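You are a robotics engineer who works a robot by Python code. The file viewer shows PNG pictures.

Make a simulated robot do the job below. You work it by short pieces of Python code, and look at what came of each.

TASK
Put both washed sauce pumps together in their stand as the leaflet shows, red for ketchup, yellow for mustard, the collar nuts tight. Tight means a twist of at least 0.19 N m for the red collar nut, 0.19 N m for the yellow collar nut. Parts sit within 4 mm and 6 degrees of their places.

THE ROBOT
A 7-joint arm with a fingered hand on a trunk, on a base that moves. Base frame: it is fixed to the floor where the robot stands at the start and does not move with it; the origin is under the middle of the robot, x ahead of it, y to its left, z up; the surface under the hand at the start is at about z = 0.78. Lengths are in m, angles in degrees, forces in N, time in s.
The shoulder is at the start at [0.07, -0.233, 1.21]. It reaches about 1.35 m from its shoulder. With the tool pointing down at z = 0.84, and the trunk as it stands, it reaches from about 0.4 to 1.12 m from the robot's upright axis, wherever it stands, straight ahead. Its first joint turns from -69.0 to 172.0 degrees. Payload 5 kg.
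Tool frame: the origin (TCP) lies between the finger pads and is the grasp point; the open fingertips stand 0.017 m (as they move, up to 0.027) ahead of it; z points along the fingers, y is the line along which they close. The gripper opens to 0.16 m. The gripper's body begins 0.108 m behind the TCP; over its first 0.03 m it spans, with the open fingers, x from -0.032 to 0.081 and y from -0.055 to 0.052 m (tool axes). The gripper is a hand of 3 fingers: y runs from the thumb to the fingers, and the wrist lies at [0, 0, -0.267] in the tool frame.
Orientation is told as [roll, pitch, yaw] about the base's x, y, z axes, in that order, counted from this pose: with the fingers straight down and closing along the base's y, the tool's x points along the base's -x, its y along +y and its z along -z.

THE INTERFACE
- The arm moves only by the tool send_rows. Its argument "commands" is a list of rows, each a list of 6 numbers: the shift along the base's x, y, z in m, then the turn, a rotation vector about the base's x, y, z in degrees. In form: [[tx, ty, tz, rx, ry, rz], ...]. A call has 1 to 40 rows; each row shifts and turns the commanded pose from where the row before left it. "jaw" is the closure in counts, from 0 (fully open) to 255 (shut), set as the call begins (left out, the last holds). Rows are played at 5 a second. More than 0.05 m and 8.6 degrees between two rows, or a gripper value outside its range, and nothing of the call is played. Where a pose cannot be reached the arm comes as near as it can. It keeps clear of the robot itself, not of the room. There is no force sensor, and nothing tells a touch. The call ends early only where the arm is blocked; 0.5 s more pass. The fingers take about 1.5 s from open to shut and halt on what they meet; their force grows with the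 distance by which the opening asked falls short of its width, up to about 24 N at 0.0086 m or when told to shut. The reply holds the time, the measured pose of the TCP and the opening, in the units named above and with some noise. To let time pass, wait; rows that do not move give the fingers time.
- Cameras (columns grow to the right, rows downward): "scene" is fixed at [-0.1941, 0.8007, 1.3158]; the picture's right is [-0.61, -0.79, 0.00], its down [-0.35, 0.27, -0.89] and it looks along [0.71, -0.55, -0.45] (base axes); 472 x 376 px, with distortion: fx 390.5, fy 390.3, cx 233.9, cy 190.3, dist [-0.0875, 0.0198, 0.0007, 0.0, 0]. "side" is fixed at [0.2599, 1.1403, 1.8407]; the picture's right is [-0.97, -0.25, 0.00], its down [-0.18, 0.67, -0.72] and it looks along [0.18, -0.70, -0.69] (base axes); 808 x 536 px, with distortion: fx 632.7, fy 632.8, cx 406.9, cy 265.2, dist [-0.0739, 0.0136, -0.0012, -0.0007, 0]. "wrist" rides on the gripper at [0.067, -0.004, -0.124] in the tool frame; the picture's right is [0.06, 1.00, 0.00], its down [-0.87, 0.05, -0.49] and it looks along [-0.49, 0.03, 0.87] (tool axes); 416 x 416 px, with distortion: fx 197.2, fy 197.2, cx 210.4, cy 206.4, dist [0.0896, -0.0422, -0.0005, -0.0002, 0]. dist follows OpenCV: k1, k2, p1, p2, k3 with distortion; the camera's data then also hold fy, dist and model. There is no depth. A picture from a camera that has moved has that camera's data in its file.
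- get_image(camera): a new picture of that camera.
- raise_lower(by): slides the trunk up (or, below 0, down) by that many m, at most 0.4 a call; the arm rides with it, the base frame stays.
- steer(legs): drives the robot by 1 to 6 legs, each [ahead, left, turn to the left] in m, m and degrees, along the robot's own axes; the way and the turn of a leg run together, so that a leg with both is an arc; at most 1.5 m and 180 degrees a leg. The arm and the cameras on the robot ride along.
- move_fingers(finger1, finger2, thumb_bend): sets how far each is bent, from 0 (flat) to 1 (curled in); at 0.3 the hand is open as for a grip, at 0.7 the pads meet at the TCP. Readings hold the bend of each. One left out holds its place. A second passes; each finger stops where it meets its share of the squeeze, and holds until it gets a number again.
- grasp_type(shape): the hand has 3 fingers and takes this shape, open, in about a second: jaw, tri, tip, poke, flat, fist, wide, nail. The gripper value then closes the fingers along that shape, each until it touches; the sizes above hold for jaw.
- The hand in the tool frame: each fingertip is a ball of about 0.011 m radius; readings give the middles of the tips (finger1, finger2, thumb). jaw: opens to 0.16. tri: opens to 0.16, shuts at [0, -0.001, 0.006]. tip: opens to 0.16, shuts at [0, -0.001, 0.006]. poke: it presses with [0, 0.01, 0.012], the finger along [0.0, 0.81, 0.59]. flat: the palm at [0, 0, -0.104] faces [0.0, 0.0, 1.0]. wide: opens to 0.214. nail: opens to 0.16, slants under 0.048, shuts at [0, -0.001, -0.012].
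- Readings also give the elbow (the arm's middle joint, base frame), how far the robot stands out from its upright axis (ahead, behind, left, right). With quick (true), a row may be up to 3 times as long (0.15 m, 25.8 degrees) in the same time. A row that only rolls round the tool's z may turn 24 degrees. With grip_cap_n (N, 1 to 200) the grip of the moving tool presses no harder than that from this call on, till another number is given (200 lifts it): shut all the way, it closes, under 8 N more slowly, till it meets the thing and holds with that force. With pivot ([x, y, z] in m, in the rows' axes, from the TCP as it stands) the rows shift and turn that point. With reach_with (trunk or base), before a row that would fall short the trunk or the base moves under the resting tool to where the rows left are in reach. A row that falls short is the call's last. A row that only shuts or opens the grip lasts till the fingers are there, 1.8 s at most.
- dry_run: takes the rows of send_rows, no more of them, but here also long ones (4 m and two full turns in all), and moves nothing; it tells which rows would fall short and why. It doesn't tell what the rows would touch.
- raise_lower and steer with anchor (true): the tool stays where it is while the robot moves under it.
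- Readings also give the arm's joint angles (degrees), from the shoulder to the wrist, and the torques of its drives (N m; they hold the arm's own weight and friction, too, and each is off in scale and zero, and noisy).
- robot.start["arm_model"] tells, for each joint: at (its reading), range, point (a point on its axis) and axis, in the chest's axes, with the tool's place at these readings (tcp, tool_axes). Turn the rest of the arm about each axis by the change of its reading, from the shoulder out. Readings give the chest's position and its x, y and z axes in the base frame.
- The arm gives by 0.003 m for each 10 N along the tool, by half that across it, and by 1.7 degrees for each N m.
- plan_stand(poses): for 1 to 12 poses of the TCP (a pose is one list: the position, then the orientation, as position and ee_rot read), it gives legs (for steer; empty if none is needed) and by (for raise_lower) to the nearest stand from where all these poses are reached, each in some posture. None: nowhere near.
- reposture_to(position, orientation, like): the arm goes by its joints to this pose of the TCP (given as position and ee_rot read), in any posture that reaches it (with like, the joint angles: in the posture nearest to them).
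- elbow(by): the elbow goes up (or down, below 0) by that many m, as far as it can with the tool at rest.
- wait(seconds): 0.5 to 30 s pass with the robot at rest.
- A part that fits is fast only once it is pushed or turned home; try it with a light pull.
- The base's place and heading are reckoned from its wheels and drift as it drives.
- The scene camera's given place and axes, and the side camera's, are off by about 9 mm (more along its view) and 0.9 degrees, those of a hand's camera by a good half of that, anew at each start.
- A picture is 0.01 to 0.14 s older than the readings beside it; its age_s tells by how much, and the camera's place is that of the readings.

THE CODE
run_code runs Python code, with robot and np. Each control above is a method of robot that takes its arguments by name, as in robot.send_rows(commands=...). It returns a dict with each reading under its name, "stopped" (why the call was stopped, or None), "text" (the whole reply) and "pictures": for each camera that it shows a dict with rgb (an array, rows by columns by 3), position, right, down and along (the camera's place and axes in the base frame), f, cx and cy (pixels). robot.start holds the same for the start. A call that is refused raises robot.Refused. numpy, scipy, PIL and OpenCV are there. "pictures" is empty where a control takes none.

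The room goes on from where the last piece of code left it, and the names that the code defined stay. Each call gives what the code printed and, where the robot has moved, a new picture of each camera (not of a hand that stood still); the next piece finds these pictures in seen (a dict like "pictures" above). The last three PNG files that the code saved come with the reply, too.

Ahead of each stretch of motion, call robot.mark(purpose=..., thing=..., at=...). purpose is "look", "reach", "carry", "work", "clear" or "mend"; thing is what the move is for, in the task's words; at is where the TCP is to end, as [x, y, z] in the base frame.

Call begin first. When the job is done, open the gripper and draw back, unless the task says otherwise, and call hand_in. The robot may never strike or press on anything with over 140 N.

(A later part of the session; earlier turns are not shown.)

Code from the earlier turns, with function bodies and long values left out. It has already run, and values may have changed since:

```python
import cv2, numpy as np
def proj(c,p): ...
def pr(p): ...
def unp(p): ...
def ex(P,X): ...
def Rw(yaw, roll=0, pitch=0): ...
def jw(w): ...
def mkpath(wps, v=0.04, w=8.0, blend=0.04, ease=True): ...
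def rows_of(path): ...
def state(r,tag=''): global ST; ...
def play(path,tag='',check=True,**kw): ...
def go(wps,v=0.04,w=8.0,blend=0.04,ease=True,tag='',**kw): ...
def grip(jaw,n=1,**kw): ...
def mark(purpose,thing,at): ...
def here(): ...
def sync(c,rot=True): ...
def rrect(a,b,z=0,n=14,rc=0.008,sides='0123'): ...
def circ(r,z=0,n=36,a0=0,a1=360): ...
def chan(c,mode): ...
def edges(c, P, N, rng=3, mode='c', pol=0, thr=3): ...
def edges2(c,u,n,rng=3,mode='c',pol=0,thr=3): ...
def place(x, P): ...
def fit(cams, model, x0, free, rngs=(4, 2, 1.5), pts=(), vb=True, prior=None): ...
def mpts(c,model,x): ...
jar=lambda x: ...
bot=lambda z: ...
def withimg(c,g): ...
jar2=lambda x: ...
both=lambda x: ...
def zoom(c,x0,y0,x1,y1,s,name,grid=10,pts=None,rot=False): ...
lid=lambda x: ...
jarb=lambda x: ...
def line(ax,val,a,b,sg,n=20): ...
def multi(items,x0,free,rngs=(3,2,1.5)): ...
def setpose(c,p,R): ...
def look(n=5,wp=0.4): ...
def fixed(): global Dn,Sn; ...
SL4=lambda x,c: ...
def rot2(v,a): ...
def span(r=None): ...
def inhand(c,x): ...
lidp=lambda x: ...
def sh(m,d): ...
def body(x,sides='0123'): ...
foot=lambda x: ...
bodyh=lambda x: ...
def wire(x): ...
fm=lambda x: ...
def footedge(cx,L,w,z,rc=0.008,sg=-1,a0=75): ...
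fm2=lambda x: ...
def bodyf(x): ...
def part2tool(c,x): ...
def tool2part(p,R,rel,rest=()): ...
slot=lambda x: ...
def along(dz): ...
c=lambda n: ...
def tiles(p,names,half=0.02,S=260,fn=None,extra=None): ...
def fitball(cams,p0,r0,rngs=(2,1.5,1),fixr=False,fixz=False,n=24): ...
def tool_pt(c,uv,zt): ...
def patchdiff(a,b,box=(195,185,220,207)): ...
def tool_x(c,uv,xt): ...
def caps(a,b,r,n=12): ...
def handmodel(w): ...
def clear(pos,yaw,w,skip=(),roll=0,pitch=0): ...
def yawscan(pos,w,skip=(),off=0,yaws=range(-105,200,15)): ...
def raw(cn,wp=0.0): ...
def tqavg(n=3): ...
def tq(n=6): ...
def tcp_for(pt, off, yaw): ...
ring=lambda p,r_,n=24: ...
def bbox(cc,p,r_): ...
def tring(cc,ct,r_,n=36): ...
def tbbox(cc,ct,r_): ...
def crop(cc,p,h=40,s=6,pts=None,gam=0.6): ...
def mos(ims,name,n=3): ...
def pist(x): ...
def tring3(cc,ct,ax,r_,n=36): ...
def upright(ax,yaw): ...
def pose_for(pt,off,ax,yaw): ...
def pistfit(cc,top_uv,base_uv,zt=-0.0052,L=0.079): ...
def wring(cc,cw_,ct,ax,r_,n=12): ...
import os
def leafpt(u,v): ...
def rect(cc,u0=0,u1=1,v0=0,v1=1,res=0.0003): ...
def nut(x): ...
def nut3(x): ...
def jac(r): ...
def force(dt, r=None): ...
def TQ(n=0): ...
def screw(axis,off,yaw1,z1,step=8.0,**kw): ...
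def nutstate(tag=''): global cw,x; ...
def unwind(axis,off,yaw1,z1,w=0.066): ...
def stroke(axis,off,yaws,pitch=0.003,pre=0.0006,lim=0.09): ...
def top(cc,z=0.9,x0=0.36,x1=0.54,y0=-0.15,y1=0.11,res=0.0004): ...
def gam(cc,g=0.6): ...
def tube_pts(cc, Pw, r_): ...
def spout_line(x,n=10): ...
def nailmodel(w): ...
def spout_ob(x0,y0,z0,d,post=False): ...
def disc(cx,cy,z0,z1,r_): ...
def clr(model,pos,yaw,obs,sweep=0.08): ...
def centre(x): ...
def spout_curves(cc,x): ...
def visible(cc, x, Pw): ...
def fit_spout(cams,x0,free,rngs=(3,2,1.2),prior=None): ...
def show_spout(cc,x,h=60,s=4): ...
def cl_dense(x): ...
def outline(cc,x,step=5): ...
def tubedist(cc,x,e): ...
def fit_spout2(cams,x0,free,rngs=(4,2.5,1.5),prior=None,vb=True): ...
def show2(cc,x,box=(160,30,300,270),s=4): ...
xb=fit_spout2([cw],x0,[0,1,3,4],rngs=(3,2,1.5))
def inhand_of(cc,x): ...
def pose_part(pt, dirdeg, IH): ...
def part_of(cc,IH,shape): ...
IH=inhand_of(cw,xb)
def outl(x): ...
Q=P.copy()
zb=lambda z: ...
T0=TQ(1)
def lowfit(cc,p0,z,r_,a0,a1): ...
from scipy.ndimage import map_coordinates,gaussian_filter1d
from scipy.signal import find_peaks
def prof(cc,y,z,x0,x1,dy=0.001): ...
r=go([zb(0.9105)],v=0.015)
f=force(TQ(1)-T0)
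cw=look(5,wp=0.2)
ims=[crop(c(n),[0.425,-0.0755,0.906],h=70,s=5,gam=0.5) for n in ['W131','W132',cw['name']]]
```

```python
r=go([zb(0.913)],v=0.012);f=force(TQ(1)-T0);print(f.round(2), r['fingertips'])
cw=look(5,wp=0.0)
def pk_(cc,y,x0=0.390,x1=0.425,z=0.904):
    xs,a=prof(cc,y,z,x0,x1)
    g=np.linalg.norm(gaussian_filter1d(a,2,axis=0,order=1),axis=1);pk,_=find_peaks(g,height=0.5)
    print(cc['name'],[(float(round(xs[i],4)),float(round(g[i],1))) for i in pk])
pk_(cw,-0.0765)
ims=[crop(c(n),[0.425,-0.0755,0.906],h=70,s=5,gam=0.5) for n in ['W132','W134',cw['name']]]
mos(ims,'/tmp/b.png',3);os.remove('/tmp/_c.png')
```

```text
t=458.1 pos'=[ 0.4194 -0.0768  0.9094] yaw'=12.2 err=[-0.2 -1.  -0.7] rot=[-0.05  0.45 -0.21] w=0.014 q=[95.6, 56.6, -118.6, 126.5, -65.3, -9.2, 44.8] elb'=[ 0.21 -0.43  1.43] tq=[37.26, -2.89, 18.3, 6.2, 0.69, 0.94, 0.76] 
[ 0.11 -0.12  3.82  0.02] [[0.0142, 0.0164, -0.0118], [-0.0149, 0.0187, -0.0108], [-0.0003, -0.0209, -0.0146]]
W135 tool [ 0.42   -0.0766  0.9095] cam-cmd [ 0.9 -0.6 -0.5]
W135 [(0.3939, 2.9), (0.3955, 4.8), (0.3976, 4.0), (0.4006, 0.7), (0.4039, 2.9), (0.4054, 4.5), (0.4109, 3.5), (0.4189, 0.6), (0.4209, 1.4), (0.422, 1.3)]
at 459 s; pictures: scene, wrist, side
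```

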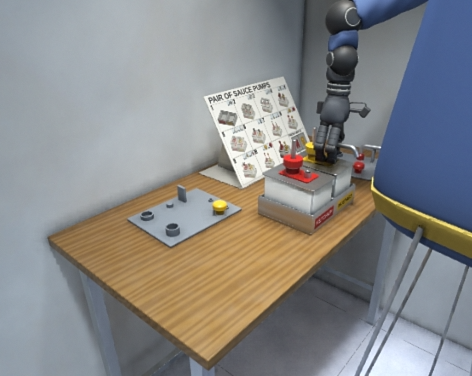

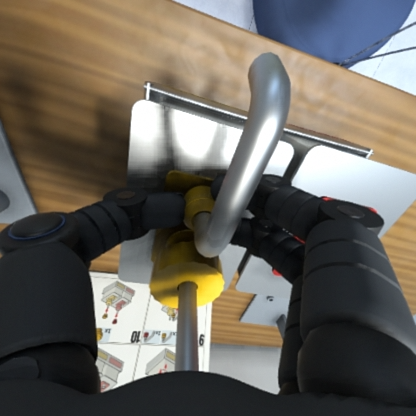

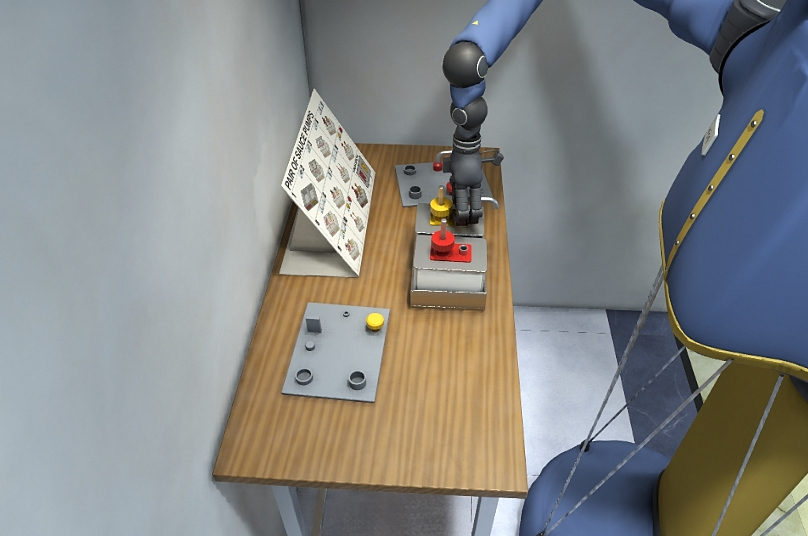

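```python
r=go([zb(0.9055)],v=0.015);f=force(TQ(1)-T0);print(f.round(2), r['fingertips'])
cw=look(5,wp=0.0)
pk_(cw,-0.0765)
x1=part_of(cw,IH,xb);print(x1.round(4))
x3=fit_spout2([cw],x1,[0,1,3,4],rngs=(8,4,2.5,1.5))
x4=fit_spout2([cw],x3,[0,1,3,4,5])
ims=[crop(c(n),[0.425,-0.0755,0.906],h=70,s=5,gam=0.5) for n in ['W132',cw['name']]]+[show_spout(cw,x4,h=70,s=5)]
mos(ims,'/tmp/c.png',3);os.remove('/tmp/_c.png')
```

```text
t=459.1 pos'=[ 0.419  -0.0759  0.9052] yaw'=12.2 err=[-0.6 -0.1  2.6] rot=[ 0.09  0.27 -0.21] w=0.0144 q=[95.0, 56.6, -118.6, 126.2, -64.9, -9.6, 44.4] elb'=[ 0.21 -0.43  1.43] tq=[32.62, -1.36, 14.87, 4.84, 0.53, 0.49, 0.81] 
[ 1.01 -0.76 -6.59 -0.02] [[0.0142, 0.0164, -0.0118], [-0.0149, 0.0183, -0.012], [-0.0003, -0.0209, -0.0146]]
W136 tool [ 0.4191 -0.0758  0.9044] cam-cmd [-0.4  0.1  1.1]
W136 [(0.3915, 0.7), (0.393, 3.9), (0.395, 4.7), (0.3965, 6.4), (0.4011, 0.9), (0.4025, 2.8), (0.4079, 2.6), (0.4167, 2.2), (0.4177, 2.4), (0.4188, 0.6)]
[  0.4194  -0.0743   0.9074 179.3412  -0.1112  -0.1492   0.0137   0.013    0.0065   0.0501   0.0168   0.06     0.0122   0.0263]
spout [  0.4196  -0.0747   0.9074 177.9733   0.7553  -0.1492   0.0137   0.013    0.0065   0.0501   0.0168   0.06     0.0122   0.0263] med 0.25 92
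spout [  0.4198  -0.0747   0.9074 177.7606   1.0571   1.6235   0.0137   0.013    0.0065   0.0501   0.0168   0.06     0.0122   0.0263] med 0.23 94
at 460 s; pictures: scene, wrist, side
```

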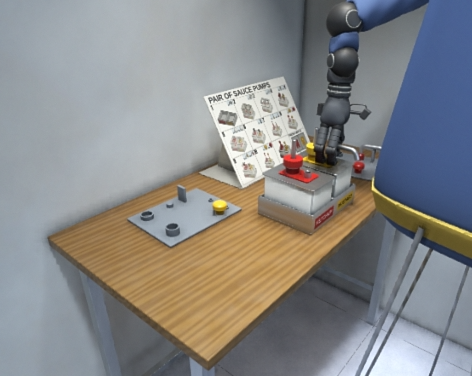

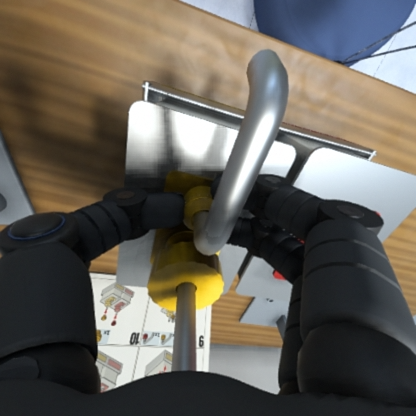

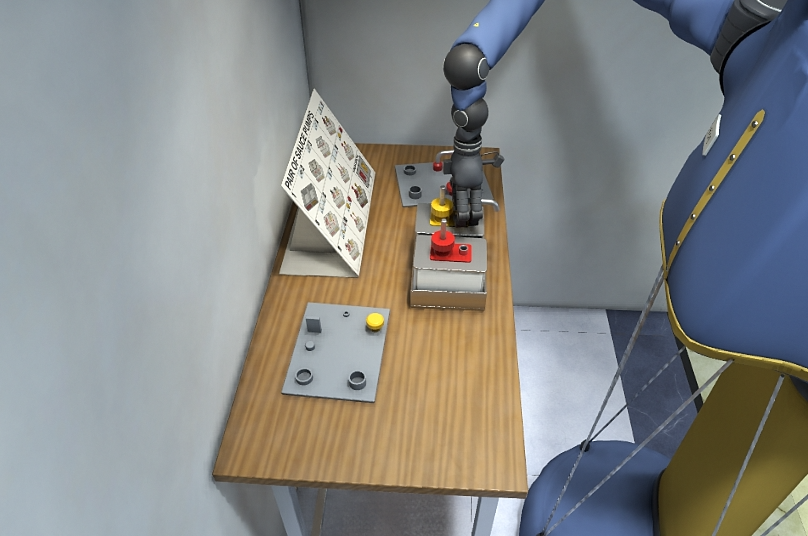

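```python
mark('clear','yellow spout',[0.4196,-0.0758,1.03])
grip(jw(0.043),1)
go([np.r_[Q[:2],0.975,Q[3:]],[0.4196,-0.085,1.03,13,1.5,0]],v=0.09,blend=0.03)
cw=look(5)
xy=fit_spout2([cw],np.r_[0.4198,-0.075,0.905,178,0,0,xb[6:]],[0,1,3],rngs=(4,2.5,1.5))
pk_(cw,-0.0765)
mos([crop(cw,[0.425,-0.0755,0.92],h=70,s=5,gam=0.6),show_spout(cw,xy,h=70,s=5)],'/tmp/d.png',2);os.remove('/tmp/_c.png')
```

```text
grip t=461.1 pos'=[ 0.419  -0.076   0.9022] yaw'=12.2 err=[-0.7 -0.2 -0.4] rot=[-0.36 -0.03 -0.32] w=0.0464 q=[94.9, 56.5, -118.7, 126.3, -64.9, -10.3, 44.6] elb'=[ 0.21 -0.43  1.43] tq=[34.37, -1.02, 15.71, 6.5, 0.89, 1.05, 0.85] 
   tips [[0.0154, 0.0326, -0.0118], [-0.0149, 0.0321, -0.0121], [-0.0006, -0.0377, -0.0118]] [0.63, 0.63, 0.45]
Traceback (most recent call last):
  File "code177", line 3, in <module>
    go([np.r_[Q[:2],0.975,Q[3:]],[0.4196,-0.085,1.03,13,1.5,0]],v=0.09,blend=0.03)
    ~~^^^^^^^^^^^^^^^^^^^^^^^^^^^^^^^^^^^^^^^^^^^^^^^^^^^^^^^^^^^^^^^^^^^^^^^^^^^^
  File "code17", line 57, in go
    return play(mkpath(wps,v,w,blend,ease),tag,**kw)
  File "code17", line 51, in play
    r=robot.send_rows(commands=rows,**kw)
Refused: row 2 steps farther than a row can; nothing moved
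at 461 s; pictures: scene, wrist, side
```

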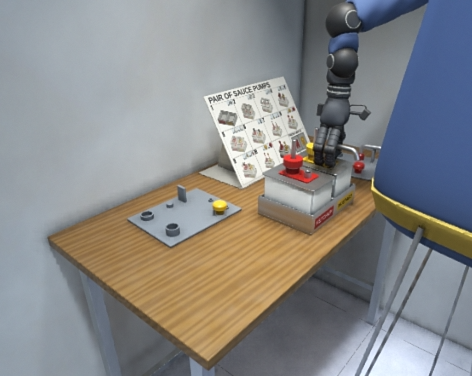

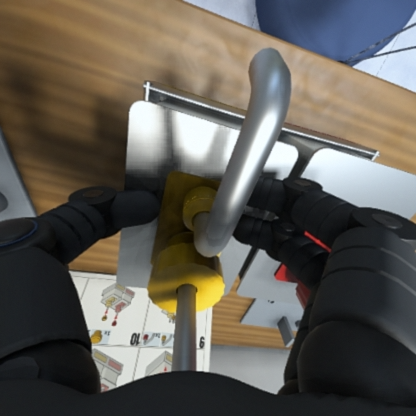

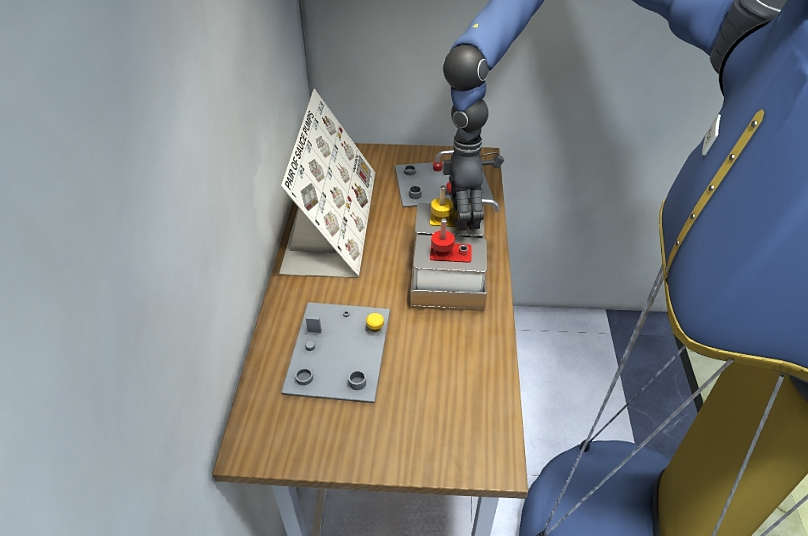

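```python
print(here())
cw=look(5)
xy=fit_spout2([cw],np.r_[0.4198,-0.075,0.9055,178,0,0,xb[6:]],[0,1,3],rngs=(6,4,2.5,1.5))
xy2=fit_spout2([cw],xy,[0,1,2,3,4,5],rngs=(4,2.5,1.5))
pk_(cw,-0.0765)
mos([crop(cw,[0.425,-0.0755,0.92],h=70,s=5,gam=0.6),show_spout(cw,xy2,h=100,s=3.5) if False else show_spout(cw,xy2,h=70,s=5)],'/tmp/d.png',2);os.remove('/tmp/_c.png')
```

```text
[ 0.41963357 -0.07584458  0.90255222 12.21497518]
W137 tool [ 0.4195 -0.0763  0.9024] cam-cmd [ 0.2 -1.3 -0.3]
spout [  0.4205  -0.0744   0.9055 177.2588   0.       0.       0.0137   0.013    0.0065   0.0501   0.0168   0.06     0.0122   0.0263] med 0.36 95
spout [  0.4208  -0.075    0.9088 177.2334   0.3565   3.0645   0.0137   0.013    0.0065   0.0501   0.0168   0.06     0.0122   0.0263] med 0.22 102
W137 [(0.3946, 1.8), (0.3975, 3.7), (0.3995, 3.0), (0.4013, 3.1), (0.4051, 0.7), (0.4076, 2.8), (0.4167, 2.9), (0.4178, 2.8), (0.4189, 0.7)]
at 461 s; pictures: d.png
```

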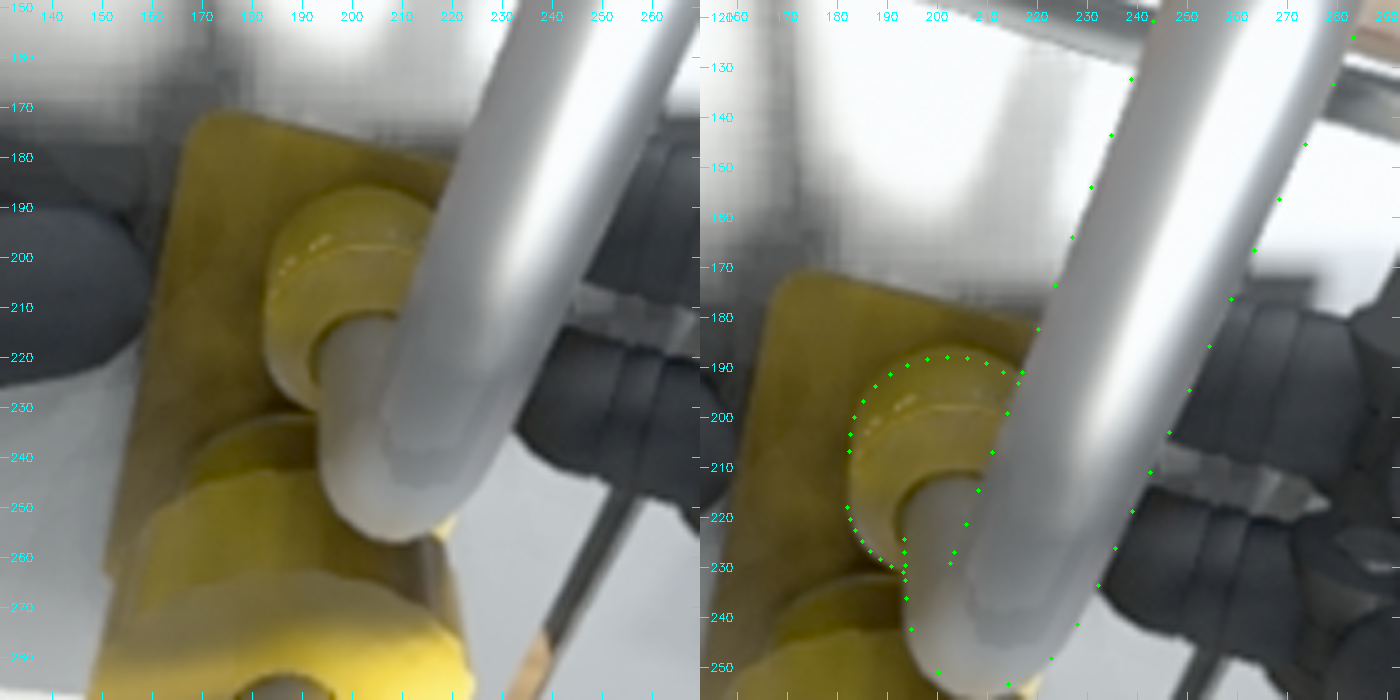

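```python
G=tcp_for([0.4796,-0.4343,0.865],[0,0.003,0],24.5);print(G)
go([np.r_[Q[:2],1.025,Q[3:]],[0.43,-0.20,1.02,16,2,-0.5]],v=0.04,blend=0.04) if False else None
mark('reach','red spout',[G[0],G[1],0.788])
go([np.r_[Q[:2],1.03,Q[3:]],[G[0]-0.01,G[1]+0.02,0.98,24.5,0,0],[G[0],G[1],0.865,24.5]],v=0.042,blend=0.05)
cw=look(5)
xr=fit_spout2([cw],np.r_[0.4796,-0.4343,0.790,-169.5,0,0,xb[6:]],[0,1,3],rngs=(6,4,2.5,1.5))
mos([crop(cw,[0.47,-0.435,0.81],h=70,s=5,gam=0.6),show_spout(cw,xr,h=70,s=5)],'/tmp/e.png',2);os.remove('/tmp/_c.png')
```

```text
[ 0.48084408 -0.43702988  0.865     ]
 t=465.0 pos'=[ 0.4802 -0.4379  0.866 ] yaw'=24.5 err=[-0.7 -0.9  1. ] rot=[ 0.03 -0.31 -0.1 ] w=0.0426 q=[98.7, 68.8, -125.0, 92.9, -62.8, 1.4, -10.3] elb'=[ 0.1  -0.48  1.42] tq=[33.92, -5.28, 18.2, 2.81, 0.52, 0.94, 0.77] 
W138 tool [ 0.4806 -0.4373  0.8651] cam-cmd [-0.2 -0.  -0.6]
spout [   0.4799   -0.4345    0.79   -169.7469    0.        0.        0.0137    0.013     0.0065    0.0501    0.0168    0.06      0.0122    0.0263] med 0.15 69
at 465 s; pictures: scene, wrist, side, e.png
```

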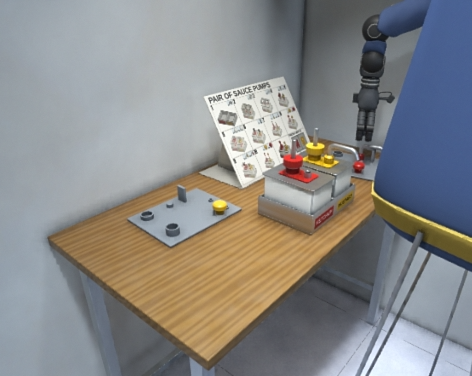

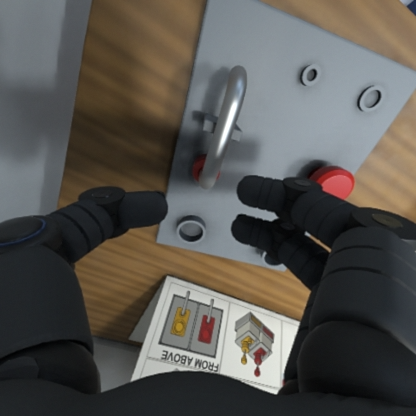

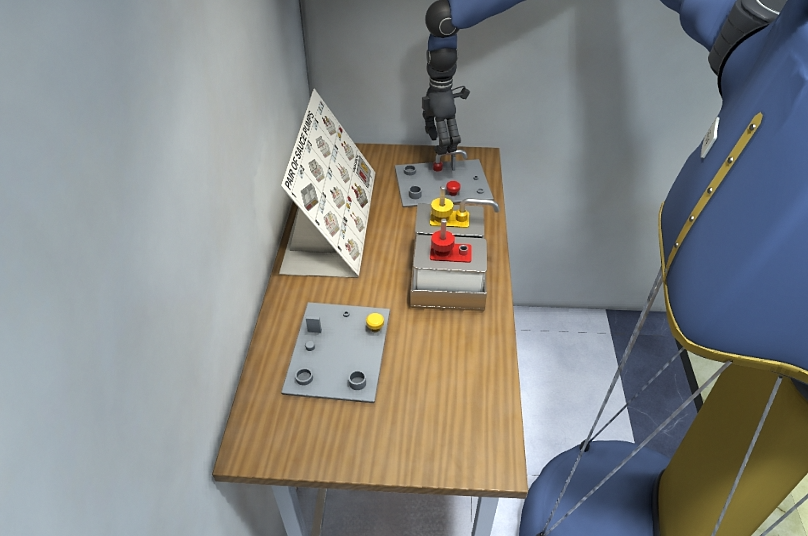

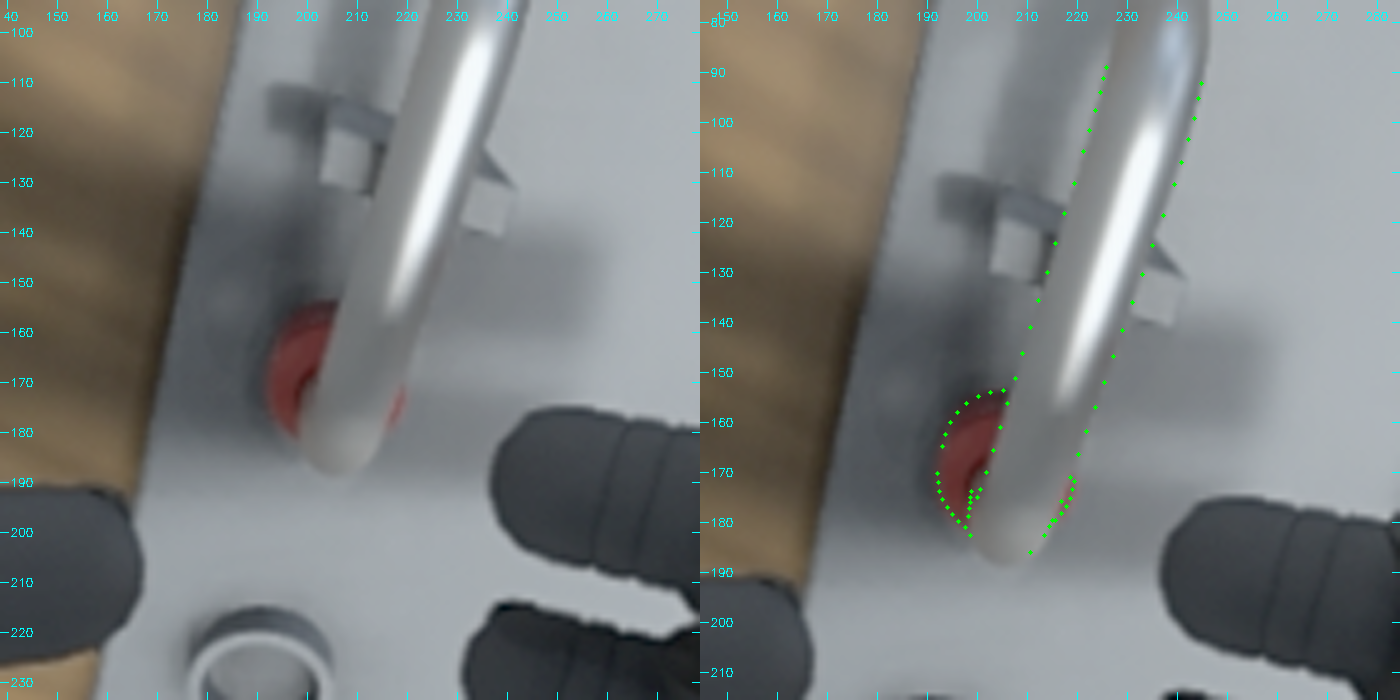

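```python
G=tcp_for([0.4799,-0.4345,0.7885],[0,0.003,0],24.5);print(G)
Ta=TQ()
r=go([[*G,24.5]],v=0.025)
print(force(TQ()-Ta).round(1), r['fingertips'])
cw=look(5)
xr=fit_spout2([cw],xr,[0,1,3],rngs=(4,2.5,1.5))
p,R=cw['tool'];print('socket in tool',(R.T@(unp(xr[:3])-p)).round(4))
mos([crop(cw,[0.475,-0.435,0.80],h=70,s=5,gam=0.6),show_spout(cw,xr,h=70,s=5)],'/tmp/f.png',2);os.remove('/tmp/_c.png')
```

```text
[ 0.48114408 -0.43722988  0.7885    ]
 t=466.3 pos'=[ 0.4808 -0.4391  0.7875] yaw'=24.5 err=[-0.3 -1.8 -1. ] rot=[ 0.03 -0.31 -0.1 ] w=0.0426 q=[89.0, 66.4, -122.0, 88.4, -56.9, 0.1, -11.7] elb'=[ 0.12 -0.47  1.38] tq=[35.23, 1.41, 16.6, 2.74, 0.48, 0.86, 0.85] 
[-0.7 -1.   0.1 -0.1] [[0.0154, 0.0326, -0.0118], [-0.0149, 0.0321, -0.0121], [-0.0003, -0.0338, -0.0126]]
W139 tool [ 0.4812 -0.4377  0.7877] cam-cmd [ 0.4  0.1 -1.6]
spout [   0.4794   -0.4339    0.79   -169.8548    0.        0.        0.0137    0.013     0.0065    0.0501    0.0168    0.06      0.0122    0.0263] med 0.25 93
socket in tool [ 0.      0.0042 -0.0023]
at 466 s; pictures: scene, wrist, side, f.png
```

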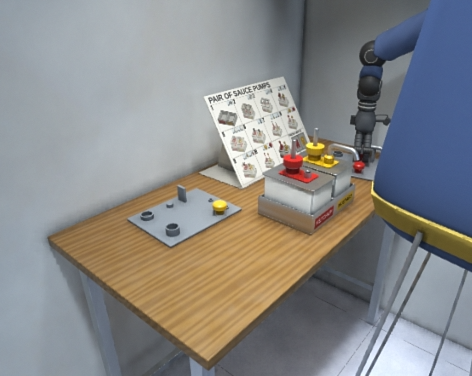

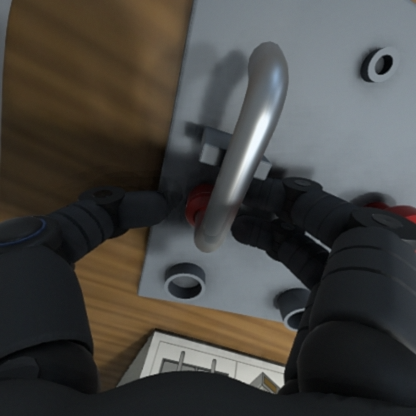

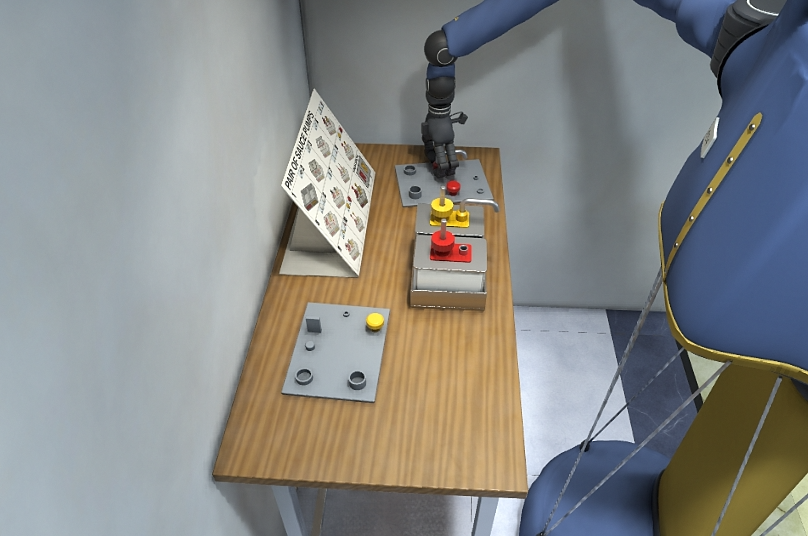

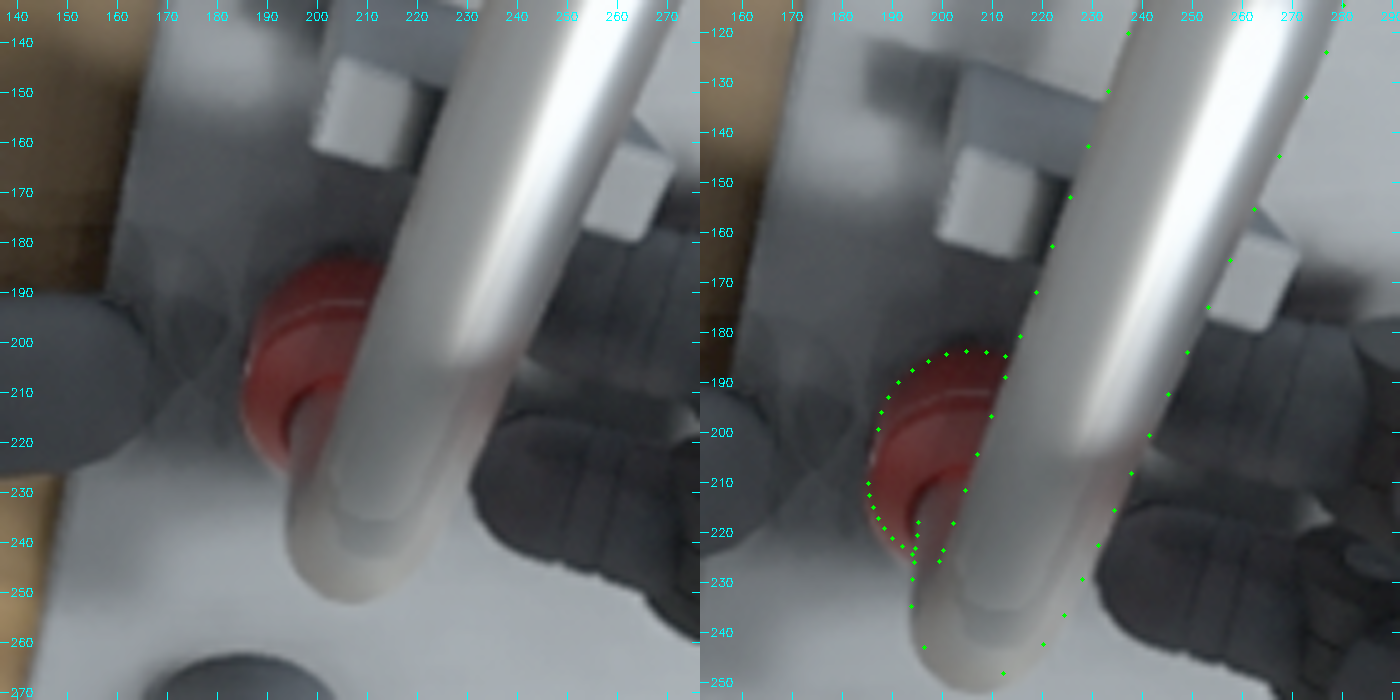

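```python
IHy=IH;print(IHy[0])
grip(255,1,grip_cap_n=14)
mark('carry','red spout',[0.417,0.041,0.905])
r=go([[G[0],G[1],0.816,24.5]],v=0.008)
print(r['fingertips'])
cw=look(5)
x0=xr.copy();x0[2]=pr(cw['tool'][0])[2]+0.0023
xa=fit_spout2([cw],x0,[0,1,3,4],rngs=(8,4,2.5,1.5))
xa2=fit_spout2([cw],xa,[0,1,2,3,4,5])
print(inhand_of(cw,xa)[0],inhand_of(cw,xa2)[0])
mos([crop(cw,[0.475,-0.435,0.825],h=70,s=5,gam=0.6),show_spout(cw,xa,h=70,s=5)],'/tmp/g.png',2);os.remove('/tmp/_c.png')
```

```text
[-0.00064102  0.00165733 -0.00282639]
grip t=468.2 pos'=[ 0.4802 -0.4369  0.7884] yaw'=24.5 err=[-1.   0.4 -0.1] rot=[ 0.03 -0.31 -0.1 ] w=0.0164 q=[89.0, 66.4, -122.0, 88.5, -56.8, 0.1, -11.7] elb'=[ 0.12 -0.47  1.38] tq=[35.45, 2.44, 17.1, 2.01, 0.42, 0.64, 0.75] 
   tips [[0.0155, 0.0165, -0.0108], [-0.015, 0.0175, -0.0119], [-0.0002, -0.0219, -0.0138]] [0.72, 0.72, 0.56]
 t=469.8 pos'=[ 0.4807 -0.4345  0.8162] yaw'=24.5 err=[-0.4  2.7  0.2] rot=[ 0.03 -0.31 -0.1 ] w=0.0157 q=[91.1, 67.7, -120.9, 90.2, -59.8, -0.1, -11.4] elb'=[ 0.11 -0.48  1.4 ] tq=[34.98, -0.66, 17.48, 2.63, 0.34, 0.97, 0.82] 
[[0.0155, 0.0165, -0.0108], [-0.0156, 0.0167, -0.0107], [-0.0002, -0.0219, -0.0138]]
W140 tool [ 0.4812 -0.4359  0.8161] cam-cmd [0.5 1.6 0. ]
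spout [   0.4796   -0.4349    0.8184 -168.3329    5.6213    0.        0.0137    0.013     0.0065    0.0501    0.0168    0.06      0.0122    0.0263] med 0.37 87
spout [   0.4806   -0.4359    0.821  -168.9807    6.4216    3.5405    0.0137    0.013     0.0065    0.0501    0.0168    0.06      0.0122    0.0263] med 0.2 102
[ 0.00099371  0.00160562 -0.0023327 ] [ 0.00052785  0.00028478 -0.00490837]
at 470 s; pictures: scene, wrist, side, g.png
```

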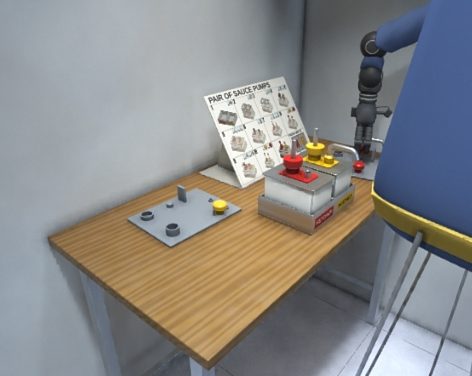

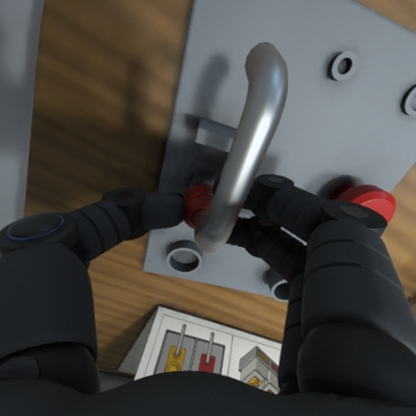

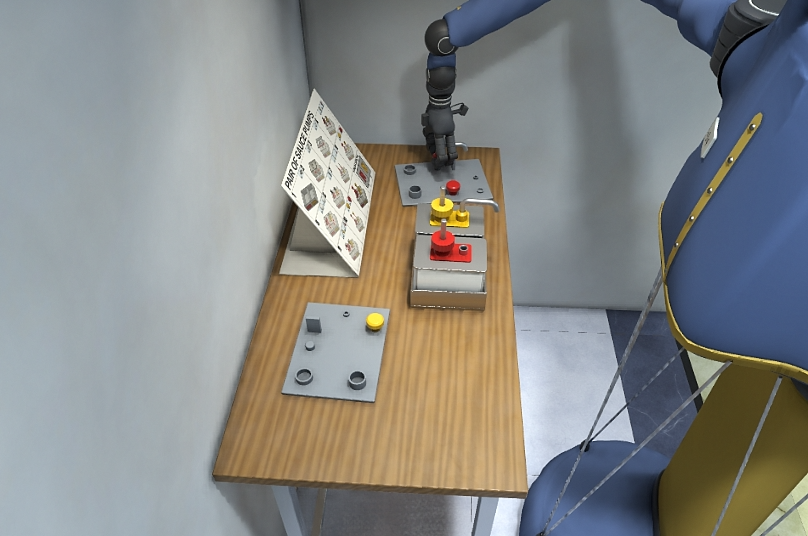

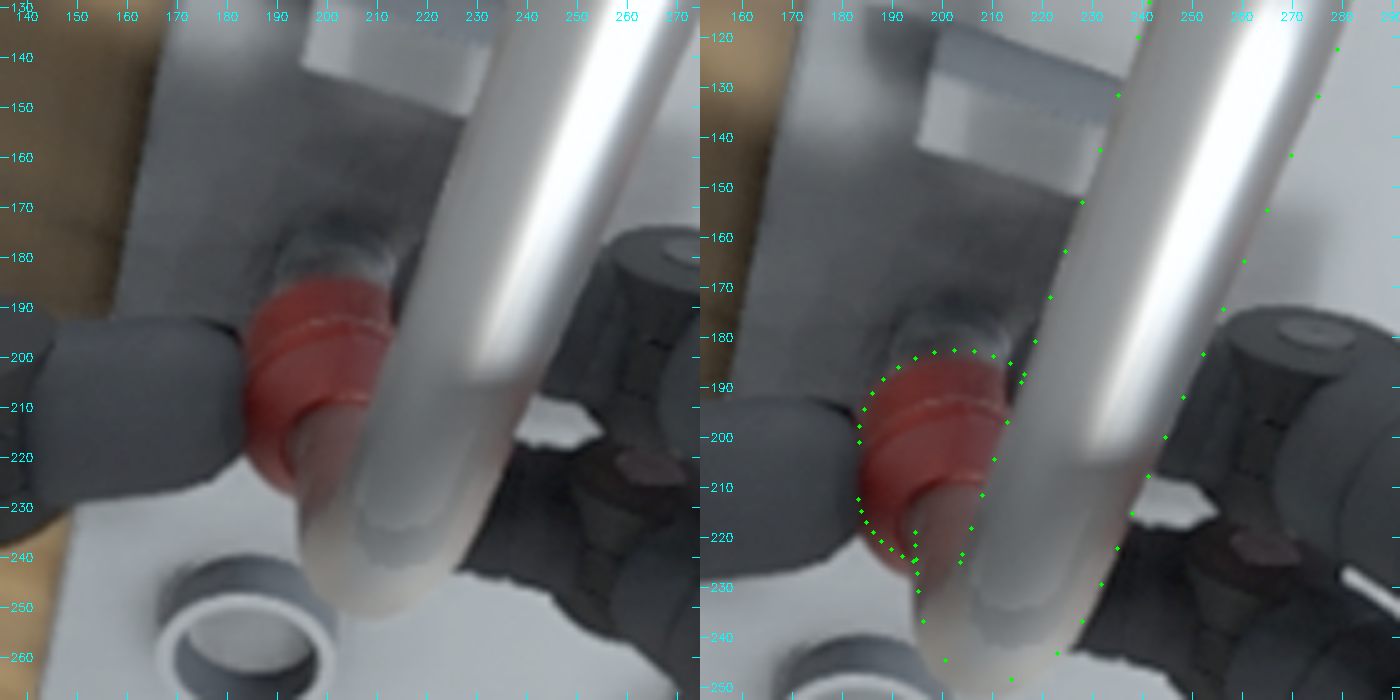

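```python
IH=inhand_of(cw,xa)
P=pose_part([0.417,0.041,0.9525],180.5,IH);print(P)
go([[G[0],G[1],0.90,24.5],[0.45,-0.30,1.04,20,2,-0.5],np.r_[P[0],P[1]-0.012,1.04,P[3:]],P],v=0.036,blend=0.05)
cw=look(6)
x1=part_of(cw,IH,xb);print(x1.round(4))
xa=fit_spout2([cw],x1,[0,1,3,4])
print(inhand_of(cw,xa)[0])
mos([crop(cw,[0.417,0.041,0.92],h=50,s=7,gam=0.6),show_spout(cw,xa,h=70,s=5)],'/tmp/h.png',2);os.remove('/tmp/_c.png')
```

```text
[ 0.41834023  0.03990019  0.95005027 13.21954344  5.44198663 -1.38453574]
 t=474.5 pos'=[0.4189 0.0403 0.9497] yaw'=13.2 err=[ 0.5  0.4 -0.4] rot=[-0.04 -0.02  0.08] w=0.0148 q=[97.7, 45.8, -114.7, 132.3, -66.9, -7.6, 60.3] elb'=[ 0.3  -0.37  1.45] tq=[38.65, -1.87, 16.22, 5.77, 0.8, 0.9, 0.78] 
W141 tool [0.4186 0.0404 0.95  ] cam-cmd [0.3 1.2 0. ]
[   0.4173    0.0415    0.9524 -179.4692    0.033     0.0101    0.0137    0.013     0.0065    0.0501    0.0168    0.06      0.0122    0.0263]
spout [   0.4182    0.0409    0.9524 -179.5437   -0.7382    0.0101    0.0137    0.013     0.0065    0.0501    0.0168    0.06      0.0122    0.0263] med 0.42 98
[ 0.00017085  0.00081794 -0.00238686]
at 474 s; pictures: scene, wrist, side, h.png
```

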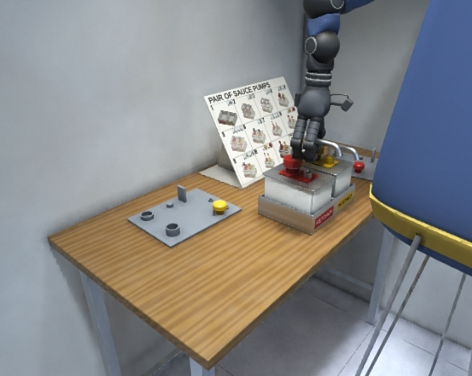

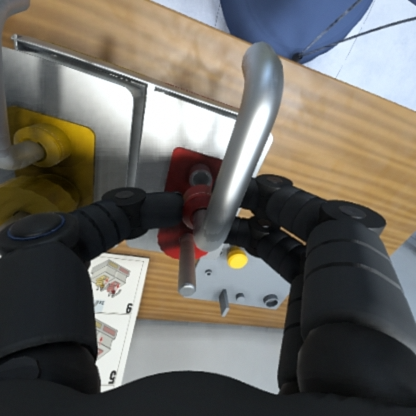

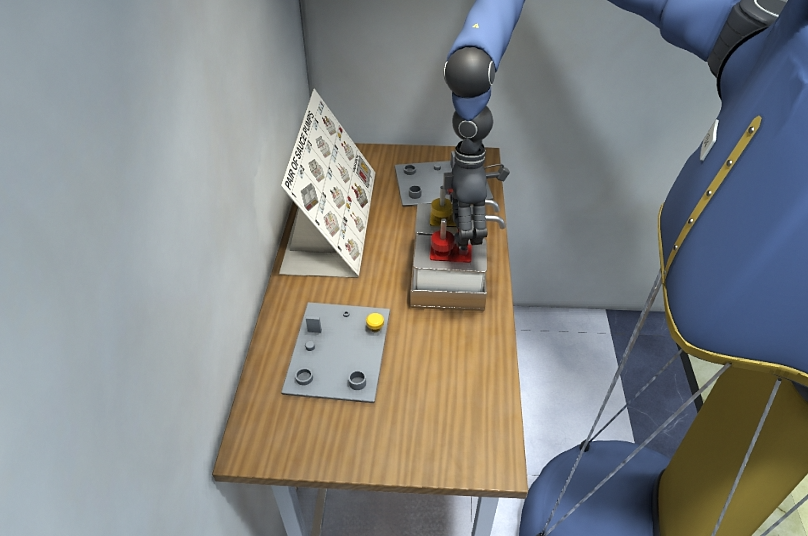

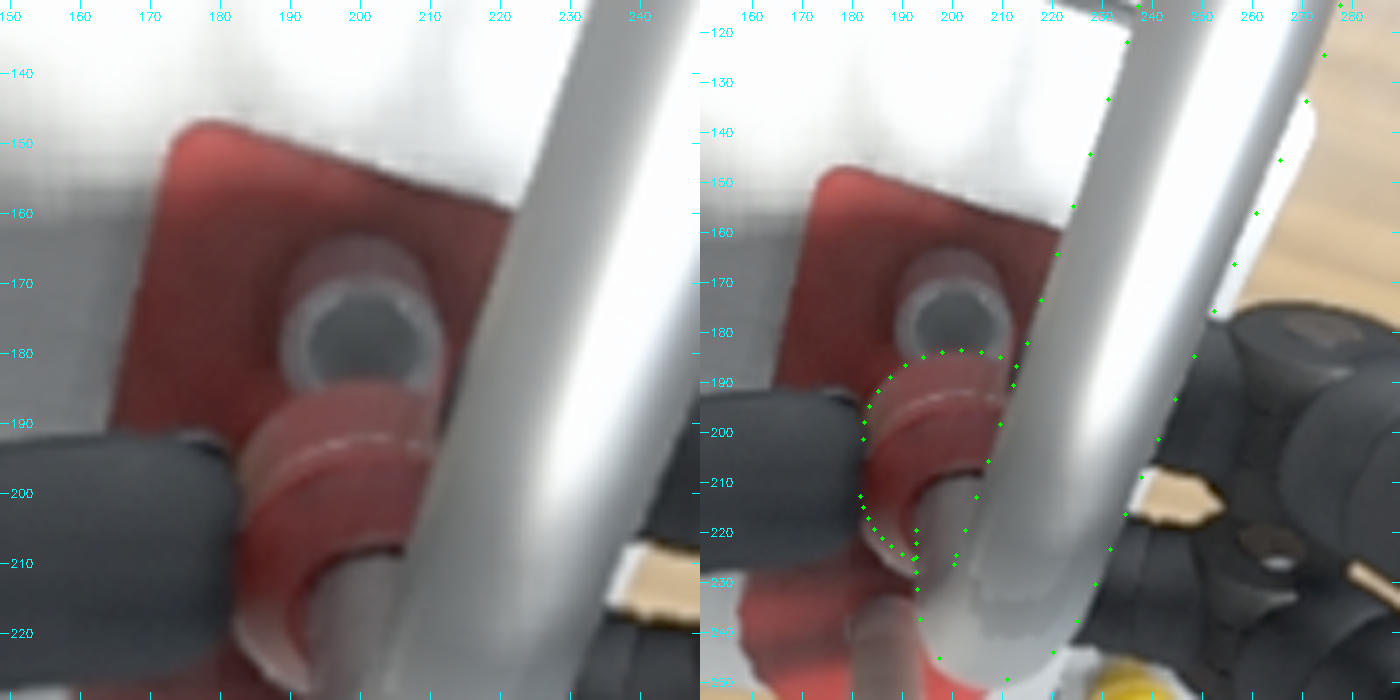

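```python
def outl2(x): return [(*circ(0.0098,0,20,90,270),'c',0),(*circ(0.0073,0,18,90,270),'c',0)]
for n,p0 in (('W129',[0.420,-0.0753]),('W141',[0.417,0.041])):
    cc=c(n)
    xo=fit([cc],outl2,[*p0,0.918,0,0,0],[0,1],rngs=(2.5,1.5,1))
    xl=lowfit(cc,xo[:2],0.904,0.0098,-70,70)
    IHn=IHy if n=='W129' else IH
    x1=part_of(cc,IHn,xb)
    xs=fit_spout2([cc],x1,[0,1,3,4])
    xsl=lowfit(cc,xs[:2],xs[2],0.0137,-75,20)
    print(n,'outlet',xo[:2].round(4),xl[:2].round(4),'socket',xs[:3].round(4),xsl[:2].round(4),'cmd',pr(cc['cmd'][0]).round(4))
pts=proj(cc,np.vstack([place(xo,circ(0.0098,0,24)[0])[0],place(xl,circ(0.0098,0,24)[0])[0],place(xsl,circ(0.0137,0,24)[0])[0]]))
mos([crop(cc,[0.417,0.041,0.92],h=30,s=12,gam=0.6,pts=pts)],'/tmp/i.png',1);os.remove('/tmp/_c.png')
```

```text
fit [ 0.4204 -0.0753  0.918   0.      0.      0.    ] med 0.22 n 31 in 28
fit [ 0.4207 -0.0754  0.904   0.      0.      0.    ] med 0.12 n 20 in 20
spout [  0.4193  -0.0765   0.9519 179.4105   0.5863  -0.2011   0.0137   0.013    0.0065   0.0501   0.0168   0.06     0.0122   0.0263] med 0.38 87
fit [ 0.4194 -0.0766  0.9519  0.      0.      0.    ] med 0.12 n 14 in 13
W129 outlet [ 0.4204 -0.0753] [ 0.4207 -0.0754] socket [ 0.4193 -0.0765  0.9519] [ 0.4194 -0.0766] cmd [ 0.4184 -0.0764  0.9496]
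fit [0.4167 0.0416 0.918  0.     0.     0.    ] med 0.25 n 38 in 36
fit [0.4168 0.0417 0.904  0.     0.     0.    ] med 0.06 n 20 in 20
spout [   0.4182    0.0409    0.9524 -179.5437   -0.7382    0.0101    0.0137    0.013     0.0065    0.0501    0.0168    0.06      0.0122    0.0263] med 0.42 98
fit [0.4184 0.0412 0.9524 0.     0.     0.    ] med 0.32 n 13 in 11
W141 outlet [0.4167 0.0416] [0.4168 0.0417] socket [0.4182 0.0409 0.9524] [0.4184 0.0412] cmd [0.4183 0.0399 0.9501]
at 474 s; pictures: i.png
```

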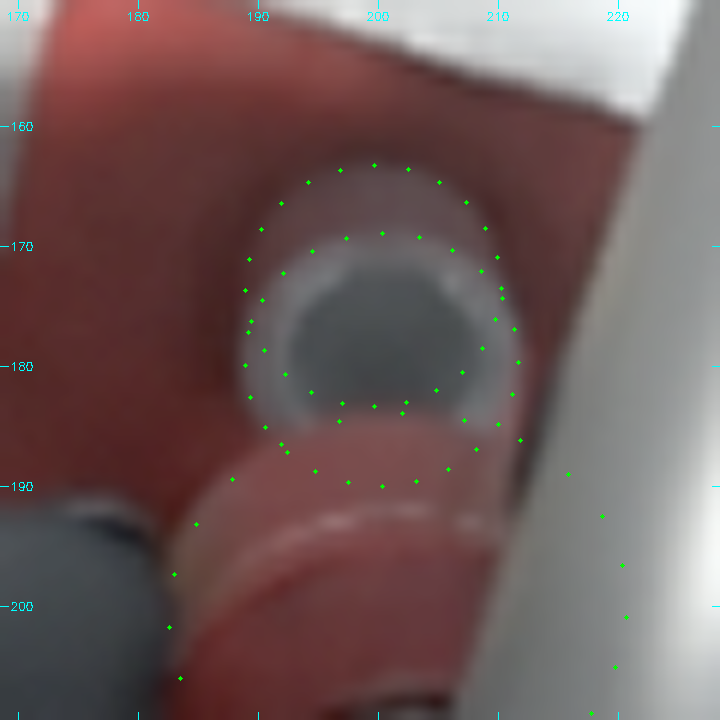

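```python
IH=inhand_of(c('W141'),xs)
Q=pose_part([0.4167,0.0416,0.9525],180.3,IH);P=Q.copy();print(Q)
T0=TQ(1)
r=go([zb(0.935),zb(0.919)],v=0.012);f=force(TQ(1)-T0);print(f.round(2))
cw=look(5)
x1=part_of(cw,IH,xb);xs=fit_spout2([cw],x1,[0,1,3,4])
xl=lowfit(cw,[0.4167,0.0416],0.904,0.0098,-50,40)
pk_(cw,0.0405,0.388)
mos([crop(cw,[0.417,0.041,0.915],h=35,s=10,gam=0.6),crop(c('W130'),[0.42,-0.0755,0.915],h=35,s=10,gam=0.6)],'/tmp/j.png',2);os.remove('/tmp/_c.png')
```

```text
[ 0.41705747  0.04104661  0.95005843 13.1111029   4.689721   -1.21367508]
 t=476.3 pos'=[0.4172 0.0416 0.9181] yaw'=13.1 err=[0.1 0.5 1.5] rot=[-0.02  0.11  0.19] w=0.0148 q=[94.7, 44.8, -116.1, 130.6, -65.6, -10.8, 59.2] elb'=[ 0.31 -0.37  1.43] tq=[38.18, -0.99, 15.84, 6.39, 0.8, 0.95, 0.74] 
[-0.31 -0.17  0.72  0.02]
W142 tool [0.4172 0.0411 0.9169] cam-cmd [ 0.3 -0.3 -0.4]
spout [   0.4162    0.0418    0.9194 -179.096     0.2343   -0.0367    0.0137    0.013     0.0065    0.0501    0.0168    0.06      0.0122    0.0263] med 0.47 93
fit [0.4165 0.0421 0.904  0.     0.     0.    ] med 0.01 n 20 in 20
W142 [(0.3891, 0.9), (0.3923, 4.4), (0.3937, 6.0), (0.3954, 6.1), (0.3982, 2.2), (0.4069, 2.5), (0.4108, 1.2), (0.417, 1.4), (0.4194, 1.5), (0.4211, 0.6)]
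at 477 s; pictures: scene, wrist, side, j.png
```

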